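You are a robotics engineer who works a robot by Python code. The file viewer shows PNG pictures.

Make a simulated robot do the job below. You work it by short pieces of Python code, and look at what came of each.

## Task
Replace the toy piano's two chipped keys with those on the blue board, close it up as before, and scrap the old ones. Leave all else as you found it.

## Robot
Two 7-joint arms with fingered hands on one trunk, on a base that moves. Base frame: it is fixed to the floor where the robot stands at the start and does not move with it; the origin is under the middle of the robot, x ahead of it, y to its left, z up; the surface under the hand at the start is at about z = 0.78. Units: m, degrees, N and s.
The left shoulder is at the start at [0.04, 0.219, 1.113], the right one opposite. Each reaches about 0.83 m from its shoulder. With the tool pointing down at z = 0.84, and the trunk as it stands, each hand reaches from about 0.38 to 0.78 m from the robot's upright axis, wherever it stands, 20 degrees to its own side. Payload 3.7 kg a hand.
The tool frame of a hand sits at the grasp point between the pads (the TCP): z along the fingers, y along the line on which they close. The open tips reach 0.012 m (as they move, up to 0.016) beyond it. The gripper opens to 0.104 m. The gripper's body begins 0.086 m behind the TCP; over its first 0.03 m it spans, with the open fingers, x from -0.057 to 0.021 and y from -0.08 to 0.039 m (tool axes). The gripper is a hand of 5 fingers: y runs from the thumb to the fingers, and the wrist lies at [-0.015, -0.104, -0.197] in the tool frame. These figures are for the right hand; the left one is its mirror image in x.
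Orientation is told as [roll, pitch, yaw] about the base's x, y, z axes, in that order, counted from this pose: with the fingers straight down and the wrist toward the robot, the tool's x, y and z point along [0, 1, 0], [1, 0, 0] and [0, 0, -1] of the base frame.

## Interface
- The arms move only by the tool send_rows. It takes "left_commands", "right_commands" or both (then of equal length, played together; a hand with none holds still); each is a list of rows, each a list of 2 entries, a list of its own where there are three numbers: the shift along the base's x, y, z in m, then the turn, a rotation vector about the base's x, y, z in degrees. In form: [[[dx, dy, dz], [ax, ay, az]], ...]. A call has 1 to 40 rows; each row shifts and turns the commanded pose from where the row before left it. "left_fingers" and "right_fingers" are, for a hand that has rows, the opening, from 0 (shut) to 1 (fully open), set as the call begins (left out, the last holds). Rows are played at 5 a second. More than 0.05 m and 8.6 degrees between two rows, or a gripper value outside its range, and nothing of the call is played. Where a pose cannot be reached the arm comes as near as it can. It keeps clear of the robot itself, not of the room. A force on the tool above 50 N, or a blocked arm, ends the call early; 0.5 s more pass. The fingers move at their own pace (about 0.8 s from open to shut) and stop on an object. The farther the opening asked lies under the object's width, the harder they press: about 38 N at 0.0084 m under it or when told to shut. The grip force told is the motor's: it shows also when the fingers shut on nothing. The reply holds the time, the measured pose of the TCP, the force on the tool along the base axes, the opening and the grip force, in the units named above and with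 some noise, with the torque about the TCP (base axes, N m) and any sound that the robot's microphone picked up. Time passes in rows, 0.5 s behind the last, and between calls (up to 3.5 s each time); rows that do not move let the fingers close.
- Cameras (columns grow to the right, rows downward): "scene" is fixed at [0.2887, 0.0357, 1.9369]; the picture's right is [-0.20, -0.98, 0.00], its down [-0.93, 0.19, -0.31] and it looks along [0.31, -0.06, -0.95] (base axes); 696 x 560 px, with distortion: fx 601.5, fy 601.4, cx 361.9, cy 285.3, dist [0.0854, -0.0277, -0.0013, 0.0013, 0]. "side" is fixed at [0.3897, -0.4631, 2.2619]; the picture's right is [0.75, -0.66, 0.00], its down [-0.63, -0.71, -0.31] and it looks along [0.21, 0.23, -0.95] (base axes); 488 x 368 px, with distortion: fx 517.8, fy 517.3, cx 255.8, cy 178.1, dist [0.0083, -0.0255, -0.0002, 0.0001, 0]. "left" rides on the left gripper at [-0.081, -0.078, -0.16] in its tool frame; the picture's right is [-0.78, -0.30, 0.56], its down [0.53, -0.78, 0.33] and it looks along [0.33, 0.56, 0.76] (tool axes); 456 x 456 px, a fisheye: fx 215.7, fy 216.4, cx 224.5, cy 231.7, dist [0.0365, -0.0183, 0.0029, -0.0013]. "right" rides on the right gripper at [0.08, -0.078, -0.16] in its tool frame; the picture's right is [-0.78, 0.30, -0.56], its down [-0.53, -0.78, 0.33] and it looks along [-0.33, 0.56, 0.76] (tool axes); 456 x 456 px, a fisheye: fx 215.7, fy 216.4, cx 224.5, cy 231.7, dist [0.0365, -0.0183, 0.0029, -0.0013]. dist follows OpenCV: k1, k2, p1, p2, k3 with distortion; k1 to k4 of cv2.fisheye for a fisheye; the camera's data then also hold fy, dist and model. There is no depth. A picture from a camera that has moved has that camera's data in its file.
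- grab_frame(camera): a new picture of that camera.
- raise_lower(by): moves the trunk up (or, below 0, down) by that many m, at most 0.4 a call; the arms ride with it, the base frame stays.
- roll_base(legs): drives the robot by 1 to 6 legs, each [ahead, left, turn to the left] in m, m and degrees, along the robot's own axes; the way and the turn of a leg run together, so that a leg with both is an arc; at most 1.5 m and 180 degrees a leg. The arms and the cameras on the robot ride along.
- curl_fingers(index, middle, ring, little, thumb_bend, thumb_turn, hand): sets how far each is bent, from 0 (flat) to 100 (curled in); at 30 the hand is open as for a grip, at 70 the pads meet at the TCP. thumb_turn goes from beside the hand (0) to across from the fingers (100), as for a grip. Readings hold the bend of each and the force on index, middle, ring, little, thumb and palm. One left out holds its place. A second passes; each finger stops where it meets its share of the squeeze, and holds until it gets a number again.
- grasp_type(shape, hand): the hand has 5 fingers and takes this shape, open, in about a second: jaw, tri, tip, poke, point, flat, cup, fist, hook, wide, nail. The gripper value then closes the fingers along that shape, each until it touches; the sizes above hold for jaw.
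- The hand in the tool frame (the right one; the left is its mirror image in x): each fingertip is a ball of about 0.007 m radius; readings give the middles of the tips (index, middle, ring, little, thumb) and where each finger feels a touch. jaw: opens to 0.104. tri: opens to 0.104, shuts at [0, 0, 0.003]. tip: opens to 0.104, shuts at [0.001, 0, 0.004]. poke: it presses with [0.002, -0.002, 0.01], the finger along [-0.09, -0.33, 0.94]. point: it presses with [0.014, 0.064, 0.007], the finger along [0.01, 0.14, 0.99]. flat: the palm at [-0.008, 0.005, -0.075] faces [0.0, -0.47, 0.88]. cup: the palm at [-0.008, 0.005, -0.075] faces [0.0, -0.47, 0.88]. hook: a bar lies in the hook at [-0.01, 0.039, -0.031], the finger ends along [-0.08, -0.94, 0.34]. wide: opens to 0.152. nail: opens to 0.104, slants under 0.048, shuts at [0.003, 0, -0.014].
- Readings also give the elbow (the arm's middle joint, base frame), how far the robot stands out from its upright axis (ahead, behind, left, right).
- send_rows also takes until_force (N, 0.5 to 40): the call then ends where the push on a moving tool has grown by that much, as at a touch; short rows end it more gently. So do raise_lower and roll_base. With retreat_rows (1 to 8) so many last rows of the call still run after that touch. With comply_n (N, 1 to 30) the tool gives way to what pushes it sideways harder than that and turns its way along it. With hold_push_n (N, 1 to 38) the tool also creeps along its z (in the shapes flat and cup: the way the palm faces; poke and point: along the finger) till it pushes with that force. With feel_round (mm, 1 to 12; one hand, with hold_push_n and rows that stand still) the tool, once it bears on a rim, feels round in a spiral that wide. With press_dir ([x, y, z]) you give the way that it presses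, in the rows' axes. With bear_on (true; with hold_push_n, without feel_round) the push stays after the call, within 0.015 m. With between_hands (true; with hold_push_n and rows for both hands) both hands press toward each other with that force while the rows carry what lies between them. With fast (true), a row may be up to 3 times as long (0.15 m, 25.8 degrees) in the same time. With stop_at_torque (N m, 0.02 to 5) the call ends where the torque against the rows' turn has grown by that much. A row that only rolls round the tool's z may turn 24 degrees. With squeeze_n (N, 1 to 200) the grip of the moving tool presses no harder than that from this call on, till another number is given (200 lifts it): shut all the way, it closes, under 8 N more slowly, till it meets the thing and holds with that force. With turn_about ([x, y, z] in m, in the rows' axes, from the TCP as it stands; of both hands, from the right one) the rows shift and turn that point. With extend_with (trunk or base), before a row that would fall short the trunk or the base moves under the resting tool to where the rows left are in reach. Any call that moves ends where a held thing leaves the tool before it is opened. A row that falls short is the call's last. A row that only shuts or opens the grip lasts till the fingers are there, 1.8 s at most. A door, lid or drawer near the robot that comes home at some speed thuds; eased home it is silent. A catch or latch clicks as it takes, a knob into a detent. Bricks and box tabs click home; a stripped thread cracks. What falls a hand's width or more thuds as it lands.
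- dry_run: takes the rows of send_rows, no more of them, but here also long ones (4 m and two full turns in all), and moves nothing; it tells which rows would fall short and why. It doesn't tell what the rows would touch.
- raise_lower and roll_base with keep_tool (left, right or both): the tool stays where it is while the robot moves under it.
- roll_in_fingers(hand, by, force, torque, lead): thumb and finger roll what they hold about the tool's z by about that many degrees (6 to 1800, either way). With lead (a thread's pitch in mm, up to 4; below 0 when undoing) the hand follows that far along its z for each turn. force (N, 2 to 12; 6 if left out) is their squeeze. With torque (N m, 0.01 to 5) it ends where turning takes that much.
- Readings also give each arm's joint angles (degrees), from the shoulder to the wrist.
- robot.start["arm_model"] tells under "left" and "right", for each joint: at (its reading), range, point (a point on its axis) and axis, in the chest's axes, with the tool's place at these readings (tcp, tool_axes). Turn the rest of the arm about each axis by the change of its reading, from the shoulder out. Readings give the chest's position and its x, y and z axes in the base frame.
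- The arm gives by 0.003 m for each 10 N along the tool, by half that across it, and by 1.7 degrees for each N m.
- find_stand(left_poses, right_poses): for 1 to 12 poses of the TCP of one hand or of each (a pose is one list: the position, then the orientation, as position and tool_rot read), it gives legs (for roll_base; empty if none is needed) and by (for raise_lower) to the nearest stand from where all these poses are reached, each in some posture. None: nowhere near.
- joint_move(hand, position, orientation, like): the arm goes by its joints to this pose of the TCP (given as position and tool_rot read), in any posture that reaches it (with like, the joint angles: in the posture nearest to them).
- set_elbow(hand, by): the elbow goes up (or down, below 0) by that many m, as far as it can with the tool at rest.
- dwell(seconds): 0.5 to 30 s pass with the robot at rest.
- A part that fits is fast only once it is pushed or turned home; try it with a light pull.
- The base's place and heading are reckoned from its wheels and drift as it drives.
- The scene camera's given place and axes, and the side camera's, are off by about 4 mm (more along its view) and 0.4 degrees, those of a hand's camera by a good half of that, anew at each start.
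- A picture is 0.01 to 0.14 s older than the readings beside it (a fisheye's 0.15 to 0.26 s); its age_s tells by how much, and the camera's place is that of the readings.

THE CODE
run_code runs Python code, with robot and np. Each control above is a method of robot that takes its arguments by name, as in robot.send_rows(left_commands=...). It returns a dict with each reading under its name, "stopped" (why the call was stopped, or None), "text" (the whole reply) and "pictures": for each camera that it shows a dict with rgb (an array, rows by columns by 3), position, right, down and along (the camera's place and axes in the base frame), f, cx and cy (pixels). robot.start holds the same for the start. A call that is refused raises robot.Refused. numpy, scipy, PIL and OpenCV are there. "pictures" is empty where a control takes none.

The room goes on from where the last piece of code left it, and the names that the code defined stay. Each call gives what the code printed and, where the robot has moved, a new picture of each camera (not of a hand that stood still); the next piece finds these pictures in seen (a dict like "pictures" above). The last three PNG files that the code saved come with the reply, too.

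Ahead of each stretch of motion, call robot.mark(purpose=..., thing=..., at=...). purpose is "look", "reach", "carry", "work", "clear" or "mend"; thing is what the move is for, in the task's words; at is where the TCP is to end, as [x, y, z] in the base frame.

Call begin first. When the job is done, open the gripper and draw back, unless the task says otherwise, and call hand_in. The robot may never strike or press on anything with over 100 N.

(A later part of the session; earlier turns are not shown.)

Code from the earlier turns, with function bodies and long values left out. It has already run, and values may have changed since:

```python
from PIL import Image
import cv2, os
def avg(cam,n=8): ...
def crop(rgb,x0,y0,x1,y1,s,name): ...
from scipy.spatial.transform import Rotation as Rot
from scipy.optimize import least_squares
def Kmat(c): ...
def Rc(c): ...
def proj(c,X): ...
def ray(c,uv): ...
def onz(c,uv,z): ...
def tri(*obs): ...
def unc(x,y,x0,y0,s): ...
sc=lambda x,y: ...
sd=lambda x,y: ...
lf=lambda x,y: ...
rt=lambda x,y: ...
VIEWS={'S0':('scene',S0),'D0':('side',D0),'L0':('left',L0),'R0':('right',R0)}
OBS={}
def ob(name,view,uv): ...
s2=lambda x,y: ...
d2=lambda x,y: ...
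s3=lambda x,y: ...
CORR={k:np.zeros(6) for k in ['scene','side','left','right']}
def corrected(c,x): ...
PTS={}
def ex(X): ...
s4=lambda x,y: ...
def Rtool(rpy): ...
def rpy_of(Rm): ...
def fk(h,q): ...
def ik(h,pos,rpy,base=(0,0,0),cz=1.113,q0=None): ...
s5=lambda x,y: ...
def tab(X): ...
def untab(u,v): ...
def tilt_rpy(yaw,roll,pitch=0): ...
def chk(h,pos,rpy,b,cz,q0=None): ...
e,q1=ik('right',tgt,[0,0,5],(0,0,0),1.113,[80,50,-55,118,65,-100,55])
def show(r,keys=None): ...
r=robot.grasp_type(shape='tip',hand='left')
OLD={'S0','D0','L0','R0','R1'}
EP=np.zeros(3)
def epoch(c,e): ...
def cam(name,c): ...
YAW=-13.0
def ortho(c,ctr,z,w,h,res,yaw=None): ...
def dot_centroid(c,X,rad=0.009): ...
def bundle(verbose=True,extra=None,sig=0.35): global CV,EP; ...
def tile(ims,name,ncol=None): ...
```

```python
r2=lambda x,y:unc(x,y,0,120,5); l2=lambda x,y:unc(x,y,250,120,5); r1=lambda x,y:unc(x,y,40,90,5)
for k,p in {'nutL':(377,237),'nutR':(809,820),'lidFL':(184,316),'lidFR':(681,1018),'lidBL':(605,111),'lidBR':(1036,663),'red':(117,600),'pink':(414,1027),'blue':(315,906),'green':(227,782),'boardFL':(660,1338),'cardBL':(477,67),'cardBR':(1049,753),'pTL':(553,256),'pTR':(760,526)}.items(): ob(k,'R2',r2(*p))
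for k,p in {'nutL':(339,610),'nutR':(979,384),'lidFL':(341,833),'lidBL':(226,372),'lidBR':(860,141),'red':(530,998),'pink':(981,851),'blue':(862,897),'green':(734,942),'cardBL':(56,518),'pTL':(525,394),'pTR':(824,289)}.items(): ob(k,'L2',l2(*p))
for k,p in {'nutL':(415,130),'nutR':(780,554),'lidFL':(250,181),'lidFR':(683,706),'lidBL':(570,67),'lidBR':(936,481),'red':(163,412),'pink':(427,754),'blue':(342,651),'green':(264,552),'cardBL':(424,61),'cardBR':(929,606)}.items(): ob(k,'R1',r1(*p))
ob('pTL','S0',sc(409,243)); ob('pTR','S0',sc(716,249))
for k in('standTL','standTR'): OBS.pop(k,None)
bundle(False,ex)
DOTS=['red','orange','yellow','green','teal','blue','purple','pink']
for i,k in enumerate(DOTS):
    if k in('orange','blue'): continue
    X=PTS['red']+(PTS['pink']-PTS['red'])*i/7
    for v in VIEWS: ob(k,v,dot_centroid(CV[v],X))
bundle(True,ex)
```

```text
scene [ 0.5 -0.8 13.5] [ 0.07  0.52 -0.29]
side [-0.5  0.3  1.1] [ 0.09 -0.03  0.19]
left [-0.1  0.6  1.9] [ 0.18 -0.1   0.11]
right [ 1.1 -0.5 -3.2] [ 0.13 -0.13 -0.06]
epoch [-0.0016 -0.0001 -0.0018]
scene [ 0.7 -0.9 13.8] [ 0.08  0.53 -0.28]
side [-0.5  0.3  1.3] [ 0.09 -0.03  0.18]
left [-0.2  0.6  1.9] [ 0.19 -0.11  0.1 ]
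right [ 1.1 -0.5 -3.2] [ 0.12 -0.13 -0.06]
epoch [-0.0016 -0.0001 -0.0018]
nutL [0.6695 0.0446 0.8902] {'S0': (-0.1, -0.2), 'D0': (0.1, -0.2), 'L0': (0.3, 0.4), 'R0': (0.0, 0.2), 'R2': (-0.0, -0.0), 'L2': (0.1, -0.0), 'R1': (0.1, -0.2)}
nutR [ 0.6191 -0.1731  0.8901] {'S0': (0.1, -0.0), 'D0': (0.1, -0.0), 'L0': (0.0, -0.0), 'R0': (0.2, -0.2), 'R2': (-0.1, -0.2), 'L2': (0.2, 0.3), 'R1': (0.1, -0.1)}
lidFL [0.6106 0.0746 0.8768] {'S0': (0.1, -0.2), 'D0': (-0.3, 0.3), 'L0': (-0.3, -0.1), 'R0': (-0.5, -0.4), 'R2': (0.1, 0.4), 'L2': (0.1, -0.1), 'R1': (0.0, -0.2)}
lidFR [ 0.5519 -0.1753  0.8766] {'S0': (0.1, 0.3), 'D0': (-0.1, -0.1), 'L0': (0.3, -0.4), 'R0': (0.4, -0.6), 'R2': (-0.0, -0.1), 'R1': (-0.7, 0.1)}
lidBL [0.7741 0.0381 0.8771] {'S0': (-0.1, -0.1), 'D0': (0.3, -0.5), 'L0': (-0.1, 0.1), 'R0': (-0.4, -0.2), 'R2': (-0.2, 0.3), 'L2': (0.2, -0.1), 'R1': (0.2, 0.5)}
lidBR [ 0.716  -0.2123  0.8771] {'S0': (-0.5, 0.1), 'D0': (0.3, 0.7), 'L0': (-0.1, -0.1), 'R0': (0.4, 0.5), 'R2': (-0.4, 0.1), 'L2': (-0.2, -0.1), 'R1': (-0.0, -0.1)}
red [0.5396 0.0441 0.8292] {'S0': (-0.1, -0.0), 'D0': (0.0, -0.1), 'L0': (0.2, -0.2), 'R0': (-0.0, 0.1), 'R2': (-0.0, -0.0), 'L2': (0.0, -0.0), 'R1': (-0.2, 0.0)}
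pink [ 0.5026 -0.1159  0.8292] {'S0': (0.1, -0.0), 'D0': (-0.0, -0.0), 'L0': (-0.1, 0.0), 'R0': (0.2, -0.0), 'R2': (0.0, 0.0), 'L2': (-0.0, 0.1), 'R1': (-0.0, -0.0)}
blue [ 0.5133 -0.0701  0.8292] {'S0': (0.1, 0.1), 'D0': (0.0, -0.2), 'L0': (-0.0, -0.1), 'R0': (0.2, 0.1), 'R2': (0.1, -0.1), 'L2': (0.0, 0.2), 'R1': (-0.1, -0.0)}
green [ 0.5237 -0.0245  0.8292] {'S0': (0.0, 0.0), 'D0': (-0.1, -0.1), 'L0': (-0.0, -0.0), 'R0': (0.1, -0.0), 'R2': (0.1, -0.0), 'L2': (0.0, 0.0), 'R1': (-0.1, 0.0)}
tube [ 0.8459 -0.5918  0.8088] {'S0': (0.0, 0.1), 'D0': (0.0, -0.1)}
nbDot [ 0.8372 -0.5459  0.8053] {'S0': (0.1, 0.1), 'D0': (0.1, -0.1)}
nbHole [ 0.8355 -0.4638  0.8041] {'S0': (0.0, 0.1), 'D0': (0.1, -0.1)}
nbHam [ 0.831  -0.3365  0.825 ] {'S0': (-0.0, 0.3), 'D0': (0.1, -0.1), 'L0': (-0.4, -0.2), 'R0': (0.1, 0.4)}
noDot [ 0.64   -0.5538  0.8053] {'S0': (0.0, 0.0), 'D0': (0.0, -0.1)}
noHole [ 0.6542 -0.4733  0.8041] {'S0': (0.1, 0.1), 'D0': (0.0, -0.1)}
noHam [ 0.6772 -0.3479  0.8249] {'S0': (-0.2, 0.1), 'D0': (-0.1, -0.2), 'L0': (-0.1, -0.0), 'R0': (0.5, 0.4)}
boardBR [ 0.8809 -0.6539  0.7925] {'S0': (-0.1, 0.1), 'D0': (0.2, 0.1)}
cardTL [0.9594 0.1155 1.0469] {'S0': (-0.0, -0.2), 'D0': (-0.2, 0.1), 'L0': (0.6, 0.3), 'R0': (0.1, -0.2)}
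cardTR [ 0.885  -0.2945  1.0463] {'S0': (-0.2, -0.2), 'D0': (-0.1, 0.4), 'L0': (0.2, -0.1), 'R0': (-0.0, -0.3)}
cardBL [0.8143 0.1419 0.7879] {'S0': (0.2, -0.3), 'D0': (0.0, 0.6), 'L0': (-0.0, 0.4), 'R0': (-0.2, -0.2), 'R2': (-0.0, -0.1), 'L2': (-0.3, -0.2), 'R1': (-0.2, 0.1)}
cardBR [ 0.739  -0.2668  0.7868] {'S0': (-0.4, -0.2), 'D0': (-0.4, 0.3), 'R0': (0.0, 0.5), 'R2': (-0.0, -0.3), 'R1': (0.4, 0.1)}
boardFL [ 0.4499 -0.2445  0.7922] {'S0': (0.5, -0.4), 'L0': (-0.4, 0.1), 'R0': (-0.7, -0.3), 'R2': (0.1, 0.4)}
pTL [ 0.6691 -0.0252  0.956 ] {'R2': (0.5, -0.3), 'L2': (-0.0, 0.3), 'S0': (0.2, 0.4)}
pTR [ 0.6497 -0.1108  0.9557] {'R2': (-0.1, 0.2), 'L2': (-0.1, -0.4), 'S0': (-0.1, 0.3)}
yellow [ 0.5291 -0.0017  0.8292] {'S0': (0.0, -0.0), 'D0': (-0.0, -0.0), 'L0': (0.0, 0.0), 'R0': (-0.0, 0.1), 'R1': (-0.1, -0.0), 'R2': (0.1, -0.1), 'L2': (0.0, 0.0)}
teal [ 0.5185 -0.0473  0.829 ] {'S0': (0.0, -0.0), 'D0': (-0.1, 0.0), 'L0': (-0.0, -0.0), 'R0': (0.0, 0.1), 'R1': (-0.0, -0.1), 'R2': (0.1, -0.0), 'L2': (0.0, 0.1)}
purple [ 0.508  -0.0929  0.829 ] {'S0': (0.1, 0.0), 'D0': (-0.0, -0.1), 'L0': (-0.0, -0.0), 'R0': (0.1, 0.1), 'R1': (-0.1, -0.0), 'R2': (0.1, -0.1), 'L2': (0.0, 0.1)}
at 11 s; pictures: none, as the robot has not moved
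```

```python
from scipy.spatial.transform import Slerp
LAST=r
def pose(h): return np.array(LAST[h+'_position'],float),np.array(LAST[h+'_tool_rot'],float)
def E(rpy): return Rot.from_euler('xyz',rpy,degrees=True)
def densify(start,wps,blend=0.03):
    P=[np.array(start[0],float)]+[np.array(w[0],float) for w in wps]; Q=[E(start[1])]+[E(w[1]) for w in wps]
    ps=[P[0]]; qs=[Q[0]]; 
    def lerp(i,t): return P[i]+(P[i+1]-P[i])*t, Rot.from_rotvec((Q[i+1]*Q[i].inv()).as_rotvec()*t)*Q[i]
    Ls=[max(np.linalg.norm(P[i+1]-P[i]),1e-6) for i in range(len(P)-1)]
    for i in range(len(Ls)):
        t0=0 if i==0 else min(0.45,blend/Ls[i]); t1=1 if i==len(Ls)-1 else 1-min(0.45,blend/Ls[i])
        for t in np.linspace(t0,t1,30)[1:]:
            p,q=lerp(i,t); ps.append(p); qs.append(q)
        if i<len(Ls)-1:
            tn=min(0.45,blend/Ls[i+1])
            for s in np.linspace(0,1,16)[1:]:
                pa,qa=lerp(i,t1+(1-t1)*s); pb,qb=lerp(i+1,tn*s)
                ps.append(pa+(pb-pa)*s); qs.append(Rot.from_rotvec((qb*qa.inv()).as_rotvec()*s)*qa)
    return np.array(ps),Rot.concatenate(qs)
def plan(start,wps,step=0.035,astep=7.0,blend=0.03,n=None):
    ps,qs=densify(start,wps,blend)
    c=np.maximum(np.linalg.norm(np.diff(ps,axis=0),axis=1)/step,np.degrees((qs[1:]*qs[:-1].inv()).magnitude())/astep)+1e-9
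    s=np.r_[0,np.cumsum(c)]; T=s[-1]
    if n is None: n=max(1,int(np.ceil(T))) if T<2 else int(np.ceil(T+1.5))
    w=np.ones(n)
    if n>=4: w[0]=0.5; w[-1]=0.3; w[-2]=0.7
    t=np.r_[0,np.cumsum(w)]/w.sum()*T; t=np.clip(t,0,T)
    p=np.c_[[np.interp(t,s,ps[:,k]) for k in range(3)]].T; q=Slerp(s,qs)(t)
    return [[(p[i+1]-p[i]).tolist(),np.degrees((q[i+1]*q[i].inv()).as_rotvec()).tolist()] for i in range(n)]
def brief(r,hs=('left','right')):
    print('t',r['clock'],'stopped:',r['stopped'])
    for h in hs:
        print(' ',h,r[h+'_position'],r[h+'_tool_rot'],'F',r[h+'_contact_force'],'T',r[h+'_torque'],'gap',r[h+'_finger_gap'],'grip',r[h+'_gripper_force'],'ff',r[h+'_finger forces'])
        print('    q',r[h+'_joint angles'],'elbow(tab)',np.round(tab(r[h+'_elbow']),3),'chest z',r['chest position'][2])
    std=('clock','left_','right_','trunk travel','robot x','stands out','chest ')
    for l in r['text'].split('\n'):
        if not l.startswith(std) or 'touch' in l or 'mean' in l: print('  >>',l)
def go(left=None,right=None,lf=None,rf=None,step=0.035,astep=7.0,blend=0.03,hold=0,dry=False,**kw):
    global LAST
    W={h:w for h,w in(('left',left),('right',right)) if w}
    n=max(len(plan(pose(h),w,step,astep,blend)) for h,w in W.items())
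    a={h+'_commands':plan(pose(h),w,step,astep,blend,n)+[[[0,0,0],[0,0,0]]]*hold for h,w in W.items()}
    if dry: print(n,'rows',robot.dry_run(**a)['text']); return
    if lf is not None: a['left_fingers']=lf
    if rf is not None: a['right_fingers']=rf
    LAST=robot.send_rows(**a,**kw); brief(LAST,list(W)); return LAST
def do(name,**kw):
    global LAST
    LAST=getattr(robot,name)(**kw); brief(LAST,[kw['hand']] if 'hand' in kw else [h for h in('left','right') if h+'_commands' in kw] or ('left','right')); return LAST
robot.mark(purpose="reach",thing="thumb nuts of the piano's lid",at=[0.619,-0.173,0.92])
go(left=[([0.6695,0.0446,0.92],[0,0,-20])],right=[([0.6191,-0.1731,0.92],[0,0,5])],lf=0.44,rf=0.44)
VIEWS['R3']=('right',avg('right',6)); VIEWS['L3']=('left',avg('left',6))
crop(VIEWS['R3'][1]['rgb'],0,100,300,400,4,'a.png'); crop(VIEWS['L3'][1]['rgb'],156,100,456,400,4,'b.png')
print(LAST['left_fingertips'],LAST['right_fingertips'])
```

```text
t 12.6 stopped: None
  left [0.6699, 0.0433, 0.9186] [-0.1, 0.0, -20.0] F [0.0, 0.0, 0.0] T [0.02, 0.01, 0.01] gap 0.0465 grip 0.1 ff [0.0, 0.1, 0.0, 0.0, 0.0, 0.1]
    q [76.8, 26.1, -73.7, 101.8, 52.2, -78.1, 49.9] elbow(tab) [0.373 0.445 1.058] chest z 1.1176
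  right [0.62, -0.1724, 0.9201] [-0.1, 0.0, 5.1] F [0.8, -0.3, 0.4] T [0.02, 0.0, 0.0] gap 0.0462 grip 0.1 ff [0.1, 0.0, 0.1, 0.1, 0.1, 0.1]
    q [65.3, 54.1, -60.8, 125.4, 50.2, -87.8, 60.6] elbow(tab) [ 0.487 -0.357  1.043] chest z 1.1176
  >> left joints allow a turn about the tool's z of: [130.0, -140.0]
  >> right joints allow a turn about the tool's z of: [110.0, -220.0]
[[-0.0002, 0.0299, 0.0041], [0.0087, -0.0046, -0.0465], [0.0248, -0.0063, -0.0553], [0.0366, -0.0078, -0.0613], [-0.0006, -0.0311, 0.0027]] [[-0.0002, 0.0306, 0.0045], [-0.009, -0.0039, -0.0473], [-0.0252, -0.0067, -0.0558], [-0.0366, -0.0081, -0.061], [0.0004, -0.031, 0.0027]]
at 13 s; pictures: scene, right, left, side, a.png, b.png
```

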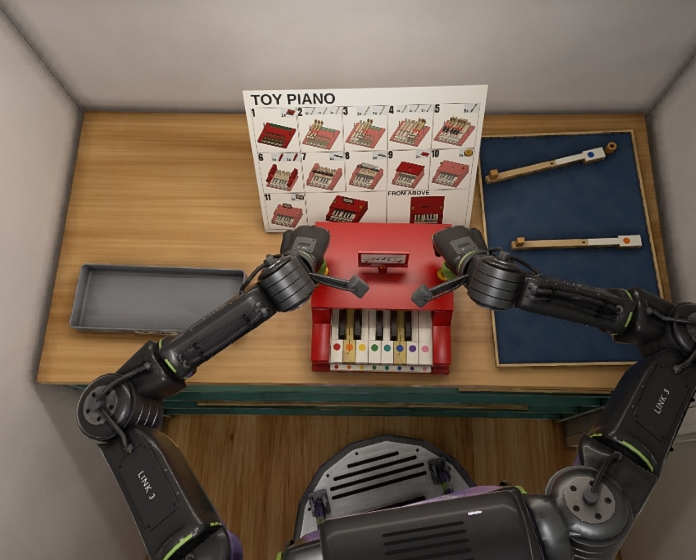

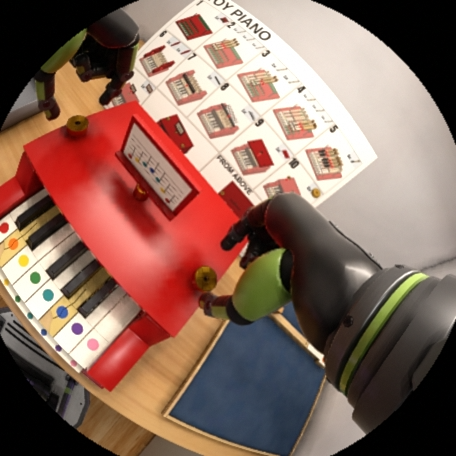

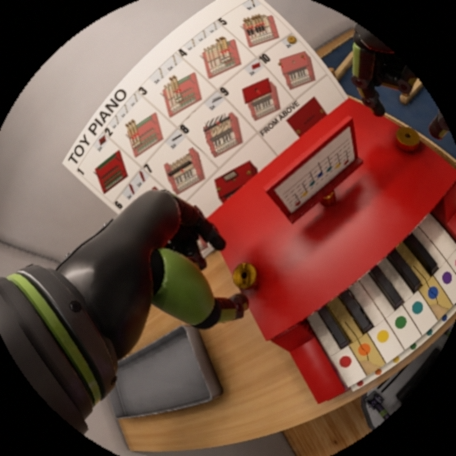

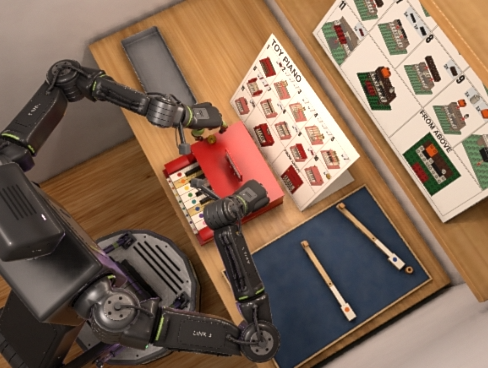

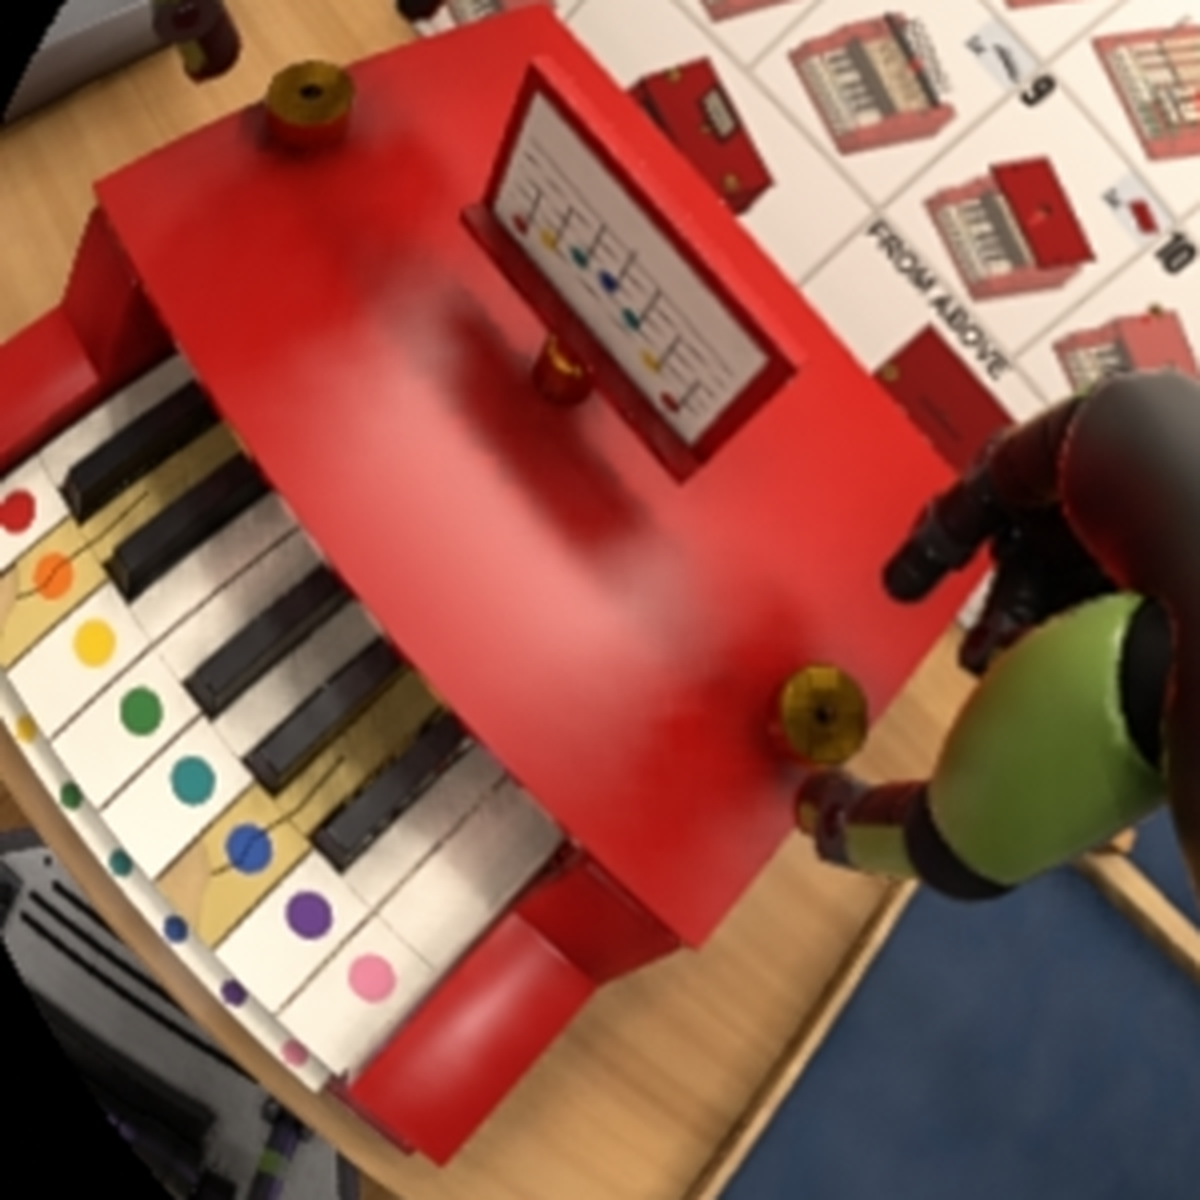

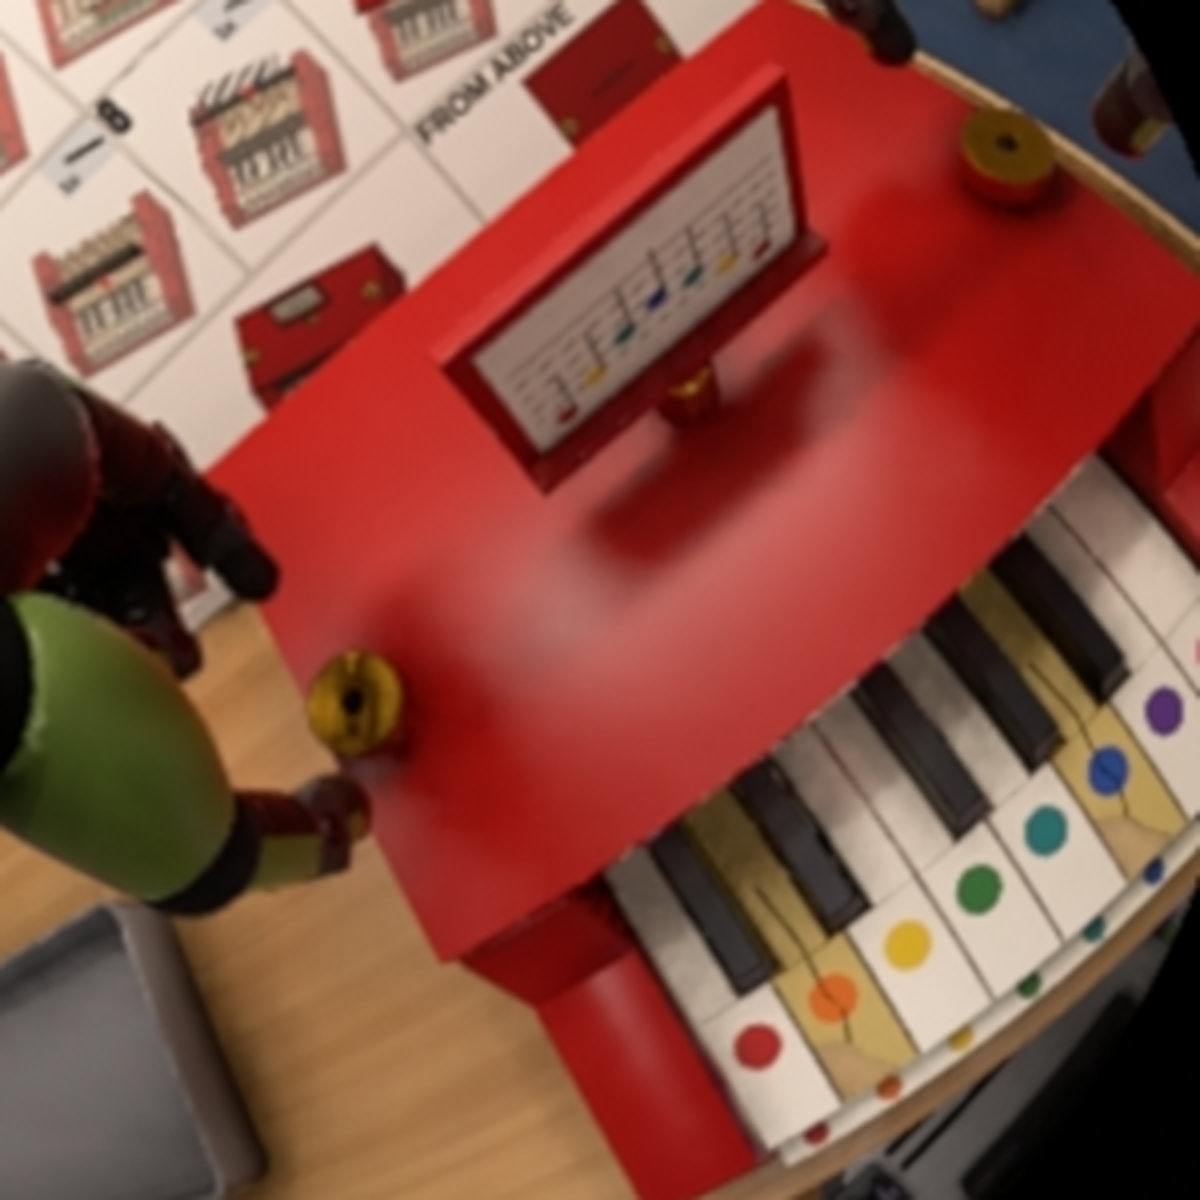

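```python
r3=lambda x,y:unc(x,y,0,100,4); l3=lambda x,y:unc(x,y,156,100,4)
for k,p in {'nutL':(311,93),'nutR':(823,713),'lidFL':(94,185),'lidFR':(697,950),'blue':(249,848),'pTL':(535,55),'pTR':(803,360)}.items(): ob(k,'R3',r3(*p))
for k,p in {'nutL':(354,700),'nutR':(1008,143),'lidFL':(441,963),'blue':(1109,770),'pTL':(434,354),'pTR':(775,62)}.items(): ob(k,'L3',l3(*p))
for v,ks in(('R3',['yellow','green','teal','purple','pink']),('L3',['red','yellow','green','teal','purple'])):
    c=cam(*VIEWS[v])
    for k in ks: ob(k,v,dot_centroid(c,PTS[k]))
ob('ledgeL','R3',r3(459,214)); ob('ledgeL','L3',l3(546,496)); ob('ledgeR','R3',r3(681,485)); ob('ledgeR','L3',l3(829,252))
ob('ledgeL','R2',r2(505,373)); ob('ledgeR','R2',r2(686,612)); ob('ledgeL','L2',l2(543,506)); ob('ledgeR','L2',l2(810,410))
bundle(['nutL','nutR','lidFL','lidFR','lidBL','lidBR','red','pink','green','pTL','pTR','ledgeL','ledgeR','cardBL','cardBR','boardFL'],ex)
# rectified card
def rect(c,O,a,b,w,h,res):
    W,H=int(w/res),int(h/res); jj,ii=np.meshgrid(np.arange(W),np.arange(H))
    X=O+np.multiply.outer(jj*res,a)+np.multiply.outer(ii*res,b)
    uv=proj(c,X.reshape(-1,3)).reshape(H,W,2).astype(np.float32); return cv2.remap(c['rgb'],uv[...,0],uv[...,1],cv2.INTER_LANCZOS4)
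a=PTS['cardTR']-PTS['cardTL']; a/=np.linalg.norm(a); b=PTS['cardBL']-PTS['cardTL']; b-=a*(a@b); b/=np.linalg.norm(b)
Image.fromarray(rect(CV['L3'],PTS['cardTL'],a,b,0.42,0.24,0.0003)).save('a.png')
Image.fromarray(rect(CV['R3'],PTS['cardTL'],a,b,0.42,0.24,0.0003)).save('b.png')
i1=np.array(crop(VIEWS['R3'][1]['rgb'],120,170,165,215,14,'t.png')); i2=np.array(crop(VIEWS['L3'][1]['rgb'],305,175,350,220,14,'t.png')); os.remove('t.png')
tile([i1,i2],'c.png')
```

```text
scene [ 0.1 -0.2  7.2] [ 0.06  0.51 -0.27]
side [ 0.   0.6 -7.9] [ 0.11 -0.07  0.2 ]
left [-0.9  2.3  2.1] [ 0.19 -0.26  0.15]
right [ 1.   1.8 -3.5] [ 0.09 -0.15 -0.06]
epoch [-0.0029 -0.001  -0.0012]
nutL [0.6695 0.0445 0.8868] {'S0': (-0.1, -0.3), 'D0': (0.1, -0.2), 'L0': (0.3, 0.2), 'R0': (0.1, 0.1), 'R2': (0.1, -0.2), 'L2': (0.2, -0.3), 'R1': (0.2, -0.2), 'R3': (-0.2, 0.1), 'L3': (0.1, 0.3)}
nutR [ 0.6185 -0.1753  0.8868] {'S0': (0.2, -0.1), 'D0': (0.1, -0.0), 'L0': (0.1, -0.1), 'R0': (0.2, -0.3), 'R2': (-0.0, -0.3), 'L2': (0.3, 0.2), 'R1': (0.1, -0.1), 'R3': (0.2, 0.1), 'L3': (0.0, 0.4)}
lidFL [0.61   0.0752 0.8732] {'S0': (-0.1, -0.3), 'D0': (-0.5, 0.1), 'L0': (-0.5, -0.1), 'R0': (-0.6, -0.6), 'R2': (-0.1, 0.1), 'L2': (0.0, -0.1), 'R1': (-0.0, -0.3), 'R3': (-0.2, 0.1), 'L3': (0.5, -0.4)}
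lidFR [ 0.551  -0.1778  0.8729] {'S0': (0.2, 0.1), 'D0': (0.0, -0.1), 'L0': (0.3, -0.6), 'R0': (0.6, -0.7), 'R2': (0.3, -0.3), 'R1': (-0.5, -0.0), 'R3': (-0.5, 0.3)}
lidBL [0.7748 0.0381 0.8734] {'S0': (-0.1, -0.1), 'D0': (0.3, -0.6), 'L0': (-0.1, 0.0), 'R0': (-0.4, -0.2), 'R2': (-0.3, 0.3), 'L2': (0.2, -0.2), 'R1': (0.2, 0.5)}
lidBR [ 0.7164 -0.2148  0.8735] {'S0': (-0.4, 0.0), 'D0': (0.3, 0.8), 'L0': (-0.1, -0.1), 'R0': (0.4, 0.5), 'R2': (-0.4, 0.1), 'L2': (-0.2, -0.1), 'R1': (-0.0, -0.1)}
red [0.5383 0.044  0.8245] {'S0': (-0.1, -0.1), 'D0': (0.0, -0.1), 'L0': (0.2, -0.2), 'R0': (-0.1, 0.1), 'R2': (0.0, -0.1), 'L2': (0.1, -0.1), 'R1': (-0.1, 0.1), 'L3': (-0.1, 0.2)}
pink [ 0.501  -0.1177  0.8246] {'S0': (0.1, 0.0), 'D0': (-0.0, 0.1), 'L0': (-0.1, 0.1), 'R0': (0.1, 0.0), 'R2': (0.1, -0.0), 'L2': (-0.1, -0.0), 'R1': (-0.1, -0.0), 'R3': (-0.0, 0.0)}
green [ 0.5223 -0.0253  0.8244] {'S0': (0.0, -0.0), 'D0': (-0.1, -0.1), 'L0': (0.0, -0.0), 'R0': (0.1, -0.0), 'R2': (0.2, -0.1), 'L2': (0.0, -0.1), 'R1': (-0.1, 0.1), 'R3': (-0.0, -0.1), 'L3': (0.2, 0.1)}
cardBL [0.8153 0.1427 0.7834] {'S0': (0.3, -0.4), 'D0': (0.0, 0.5), 'L0': (-0.1, 0.3), 'R0': (-0.2, -0.2), 'R2': (-0.1, -0.0), 'L2': (-0.4, -0.2), 'R1': (-0.2, 0.2)}
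cardBR [ 0.7396 -0.2698  0.7826] {'S0': (-0.3, -0.2), 'D0': (-0.4, 0.3), 'R0': (0.0, 0.5), 'R2': (-0.0, -0.3), 'R1': (0.4, 0.1)}
boardFL [ 0.4478 -0.2474  0.7882] {'S0': (0.5, -0.4), 'L0': (-0.5, 0.1), 'R0': (-0.7, -0.2), 'R2': (0.1, 0.5)}
pTL [ 0.6686 -0.0256  0.9519] {'R2': (0.0, 0.1), 'L2': (0.2, 0.8), 'S0': (0.0, 0.8), 'R3': (0.7, 0.0), 'L3': (-0.5, 0.0)}
pTR [ 0.6492 -0.1126  0.9518] {'R2': (-0.2, 0.6), 'L2': (0.2, -0.1), 'S0': (0.1, 0.5), 'R3': (0.4, -0.3), 'L3': (-0.3, 0.2)}
ledgeL [ 0.6598 -0.0234  0.8998] {'R3': (-0.3, 0.6), 'L3': (-0.2, -0.7), 'R2': (-0.1, -0.5), 'L2': (-0.0, 0.3)}
ledgeR [ 0.6407 -0.1112  0.8977] {'R3': (-0.1, -0.1), 'L3': (-0.1, -0.4), 'R2': (0.1, 0.5), 'L2': (-0.4, 0.6)}
at 13 s; pictures: a.png, b.png, c.png
```

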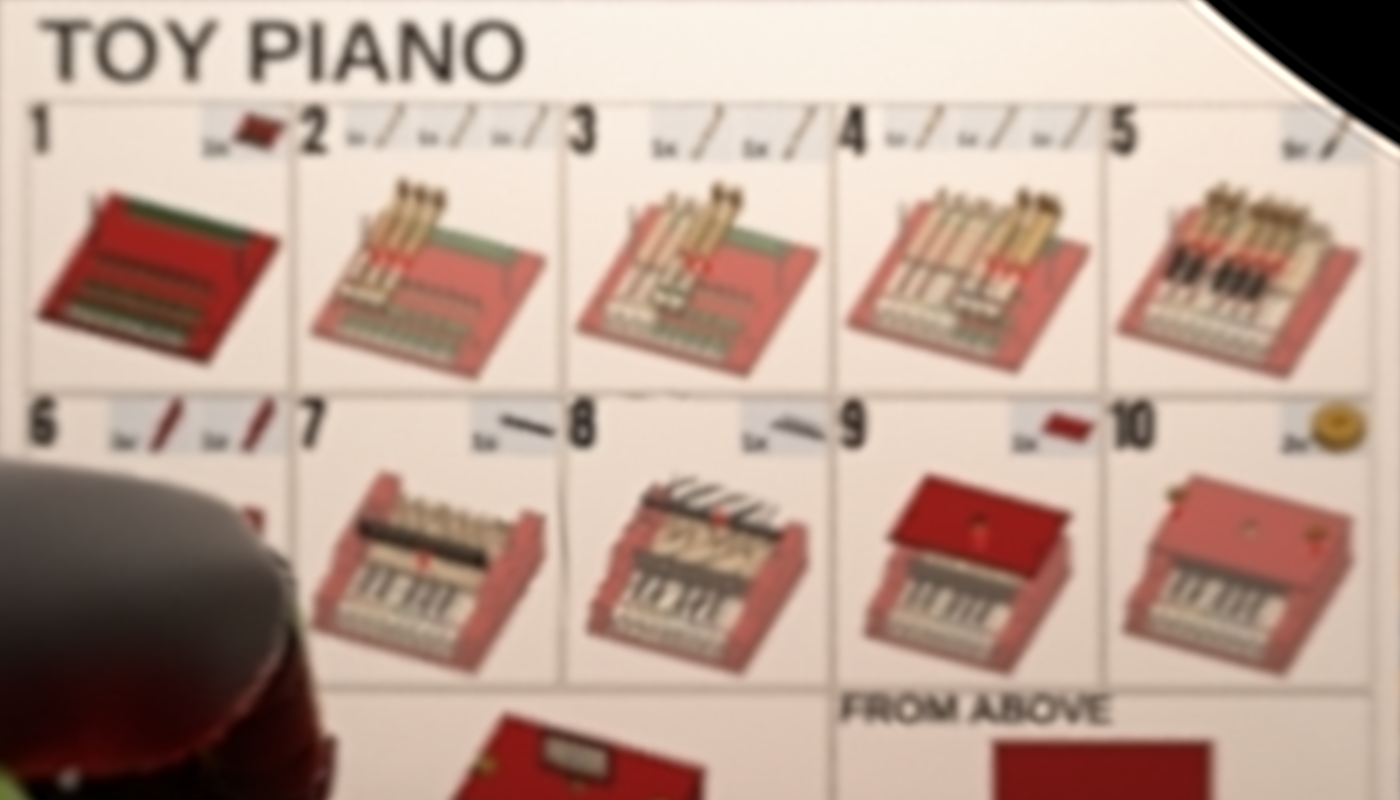

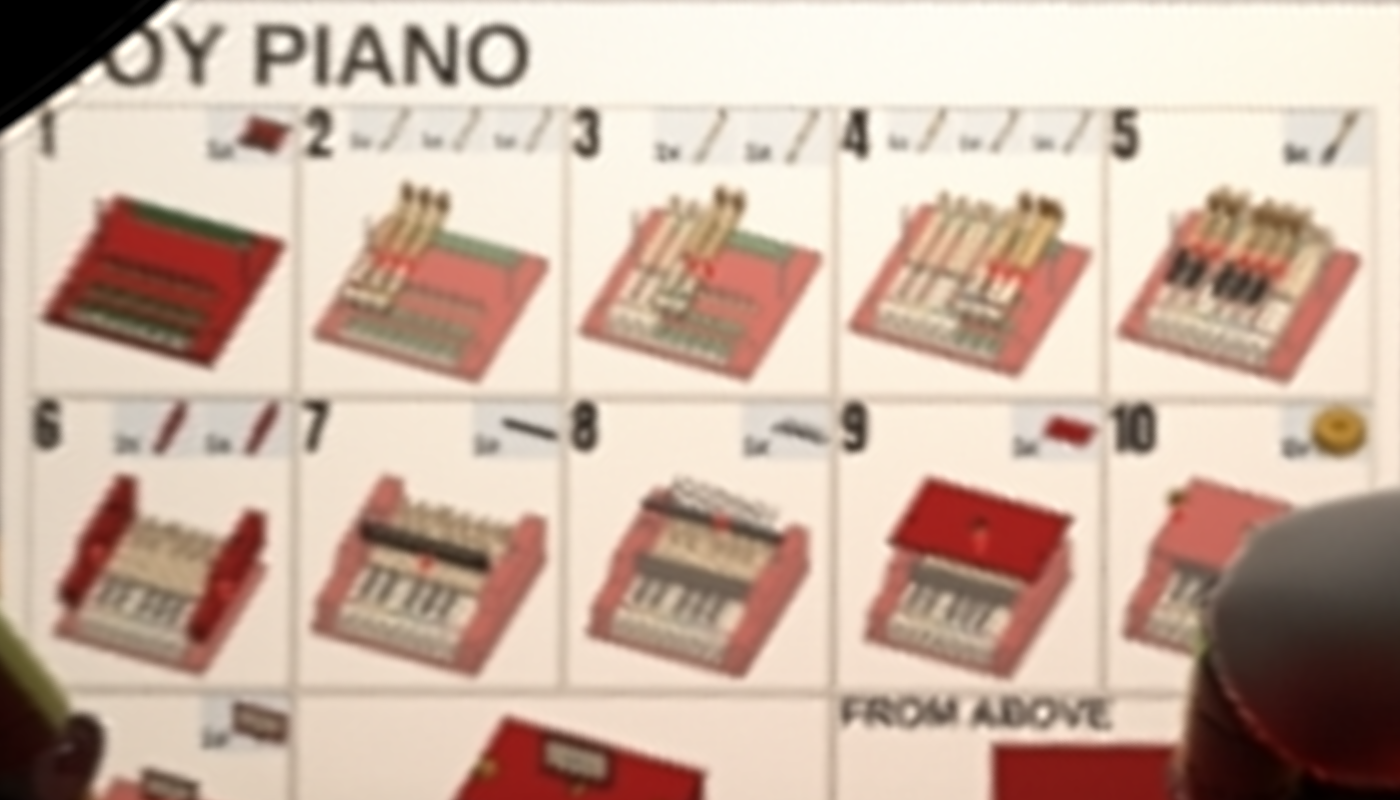

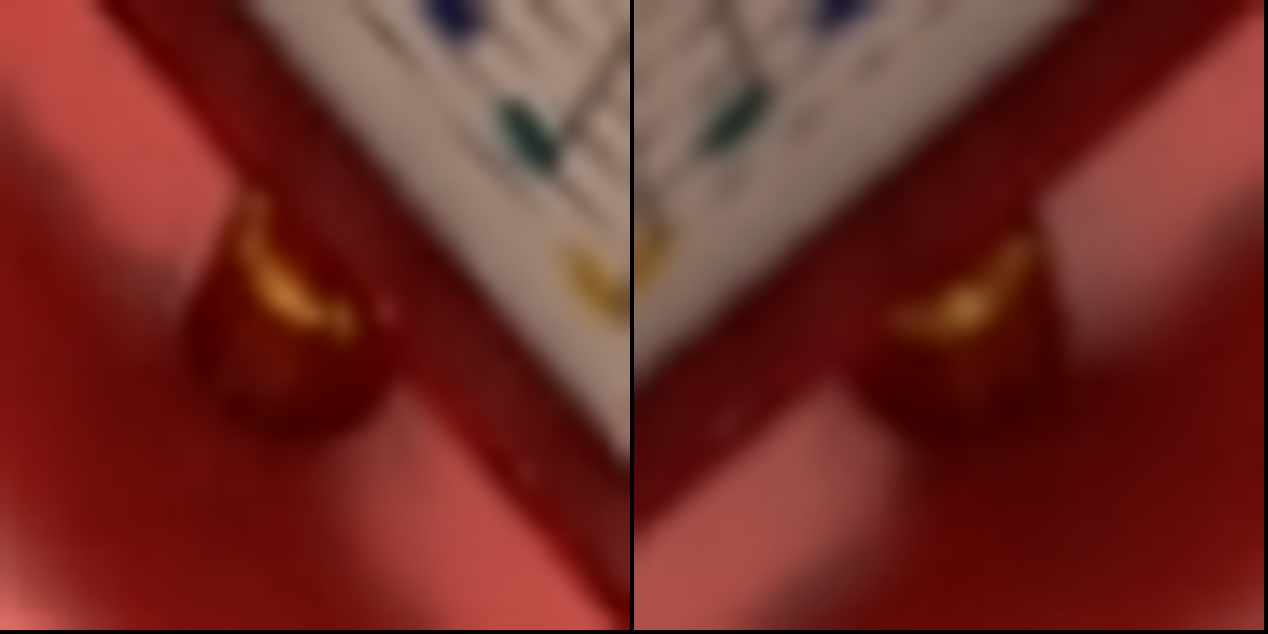

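```python
from PIL import ImageDraw
def tipsW(h,r=None):
    r=r or LAST; return np.array(r[h+'_position'])+np.array(r[h+'_fingertips'])@Rtool(r[h+'_tool_rot']).T
def overlay(c,box,s,pts=(),balls=(),lines=(),gamma=1.0):
    x0,y0,x1,y1=box; rgb=(255*(c['rgb']/255.)**gamma).astype(np.uint8)
    im=Image.fromarray(rgb[y0:y1,x0:x1]).resize((int((x1-x0)*s),int((y1-y0)*s)),Image.LANCZOS); d=ImageDraw.Draw(im)
    f=lambda X:(proj(c,X)-[x0,y0]+0.5)*s-0.5
    for X in pts:
        u,v=f(X)[0]; d.line([u-6,v,u+6,v],fill=(0,255,255)); d.line([u,v-6,u,v+6],fill=(0,255,255))
    for X in balls:
        w=np.array(X)-c['position']; w/=np.linalg.norm(w); e1=np.cross(w,[0.3,0.2,1]); e1/=np.linalg.norm(e1); e2=np.cross(w,e1)
        t=np.linspace(0,2*np.pi,30); d.line([tuple(p) for p in f(X+0.007*(np.outer(np.cos(t),e1)+np.outer(np.sin(t),e2)))],fill=(0,255,0))
    for Ls in lines:
        Ls=np.array(Ls); Xs=np.concatenate([np.linspace(Ls[i],Ls[i+1],8) for i in range(len(Ls)-1)]); d.line([tuple(p) for p in f(Xs)],fill=(0,255,255))
    return np.array(im)
def circle(C,rad,n=24): t=np.linspace(0,2*np.pi,n+1); return np.array(C)+rad*np.c_[np.cos(t),np.sin(t),0*t]
tl,tr=tipsW('left'),tipsW('right'); B=[tl[0],tl[4],tr[0],tr[4]]
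Ln=[circle(PTS['nutL'],0.012),circle(PTS['nutR'],0.012),circle(PTS['nutL']-[0,0,0.012],0.012),circle(PTS['nutR']-[0,0,0.012],0.012)]
cR,cL=cam(*VIEWS['R3']),cam(*VIEWS['L3'])
tile([overlay(cR,(170,220,270,330),6,balls=B,lines=Ln,gamma=.6),overlay(cL,(180,220,280,330),6,balls=B,lines=Ln,gamma=.6),overlay(cR,(30,50,130,160),6,balls=B,lines=Ln,gamma=.6),overlay(cL,(356,60,456,170),6,balls=B,lines=Ln,gamma=.6)],'a.png',2)
```

```text
at 13 s; pictures: a.png
```

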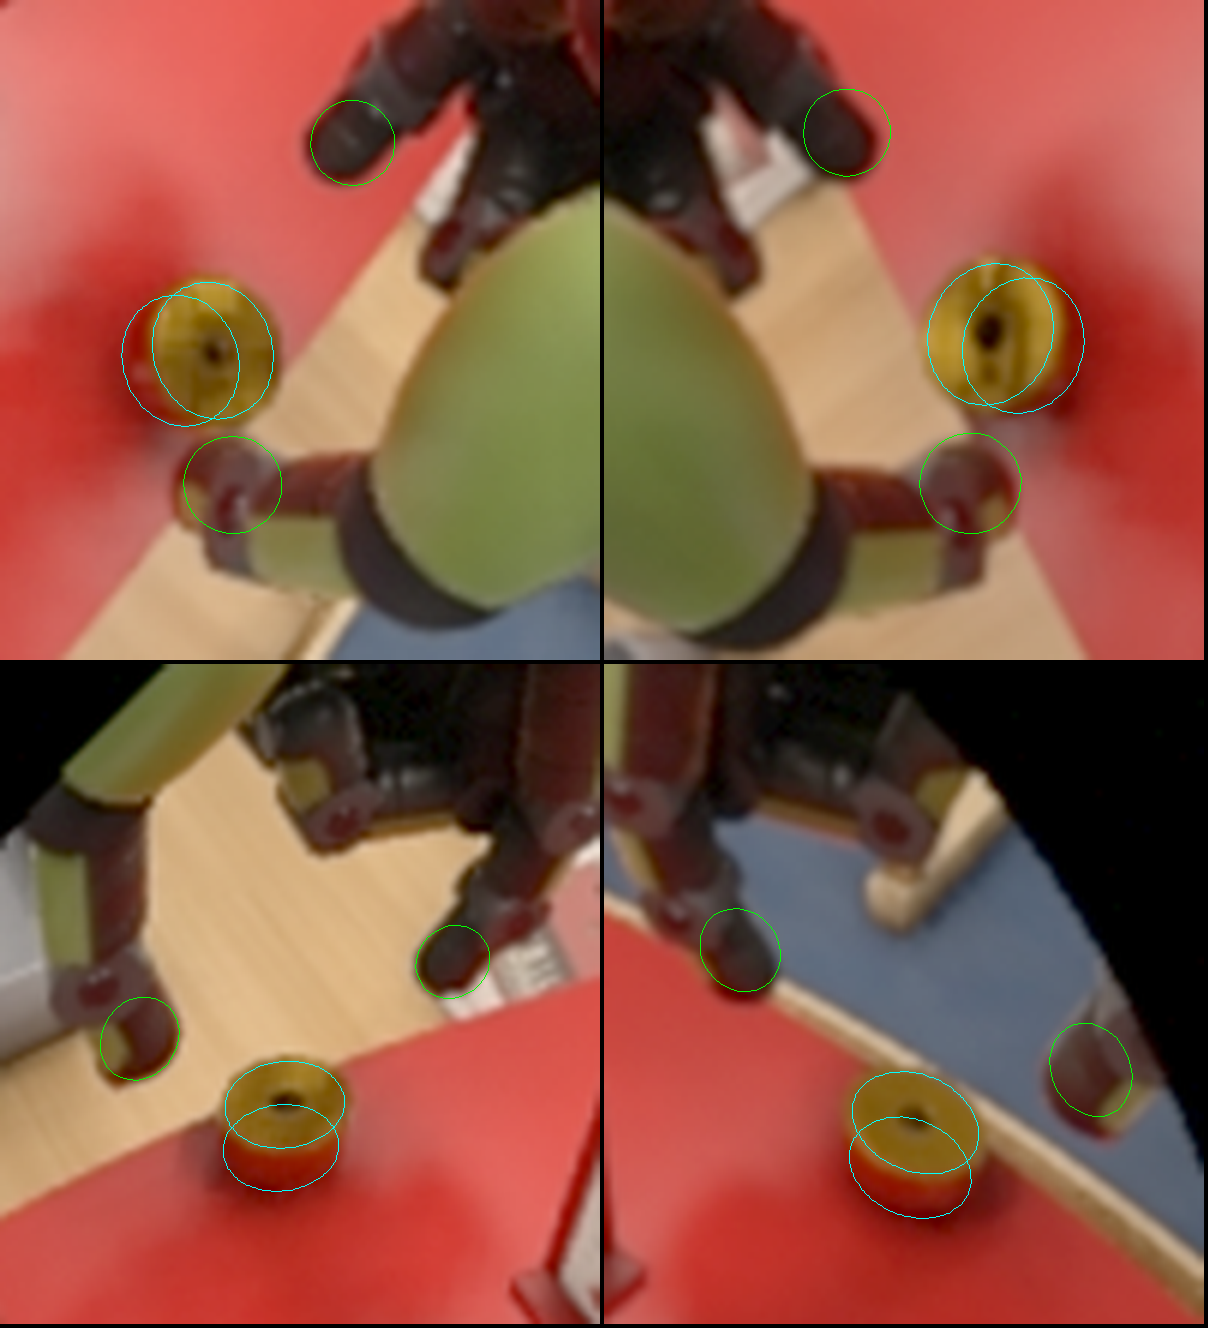

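```python
robot.mark(purpose="reach",thing="thumb nuts of the piano's lid",at=[0.6185,-0.1753,0.8865])
go(left=[([0.6695,0.0445,0.8865],[0,0,-20])],right=[([0.6185,-0.1753,0.8865],[0,0,5])],step=0.008,until_force=3)
NUT0={h:pose(h) for h in('left','right')}
VIEWS['R4']=('right',avg('right',4)); VIEWS['L4']=('left',avg('left',4))
tl,tr=tipsW('left'),tipsW('right'); B=[tl[0],tl[4],tr[0],tr[4]]
cR,cL=cam(*VIEWS['R4']),cam(*VIEWS['L4'])
tile([overlay(cR,(170,220,270,330),6,balls=B,lines=Ln,gamma=.6),overlay(cL,(180,220,280,330),6,balls=B,lines=Ln,gamma=.6),overlay(cR,(30,50,130,160),6,balls=B,lines=Ln,gamma=.6),overlay(cL,(356,60,456,170),6,balls=B,lines=Ln,gamma=.6)],'a.png',2)
```

```text
t 14.8 stopped: stopped in row 6 (right hand): the force on the tool changed by as much as was asked; the commanded pose now lies on the row's line, as far along as the tool got
  left [0.6681, 0.0461, 0.889] [0.0, -0.1, -20.0] F [-0.4, 0.7, -1.6] T [-0.01, -0.01, -0.02] gap 0.0468 grip 0.0 ff [0.0, 0.0, 0.0, 0.0, 0.1, 0.1]
    q [73.5, 26.8, -75.0, 101.8, 48.8, -75.4, 50.3] elbow(tab) [0.365 0.448 1.04 ] chest z 1.1176
  right [0.6178, -0.1754, 0.8894] [0.5, 0.0, 4.6] F [-0.7, -0.5, 2.3] T [0.01, -0.06, 0.0] gap 0.0462 grip 0.1 ff [2.3, 0.0, 0.0, 0.0, 0.0, 0.0]
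    q [60.7, 55.2, -62.2, 125.4, 45.7, -83.8, 61.8] elbow(tab) [ 0.475 -0.364  1.03 ] chest z 1.1176
  >> right_touch: [[0.0039, 0.032, 0.0118], -, -, -, -]
  >> left joints allow a turn about the tool's z of: [130.0, -150.0]
  >> right joints allow a turn about the tool's z of: [110.0, -220.0]
  >> stopped in row 6 (right hand): the force on the tool changed by as much as was asked; the commanded pose now lies on the row's line, as far along as the tool got
at 15 s; pictures: scene, right, left, side, a.png
```

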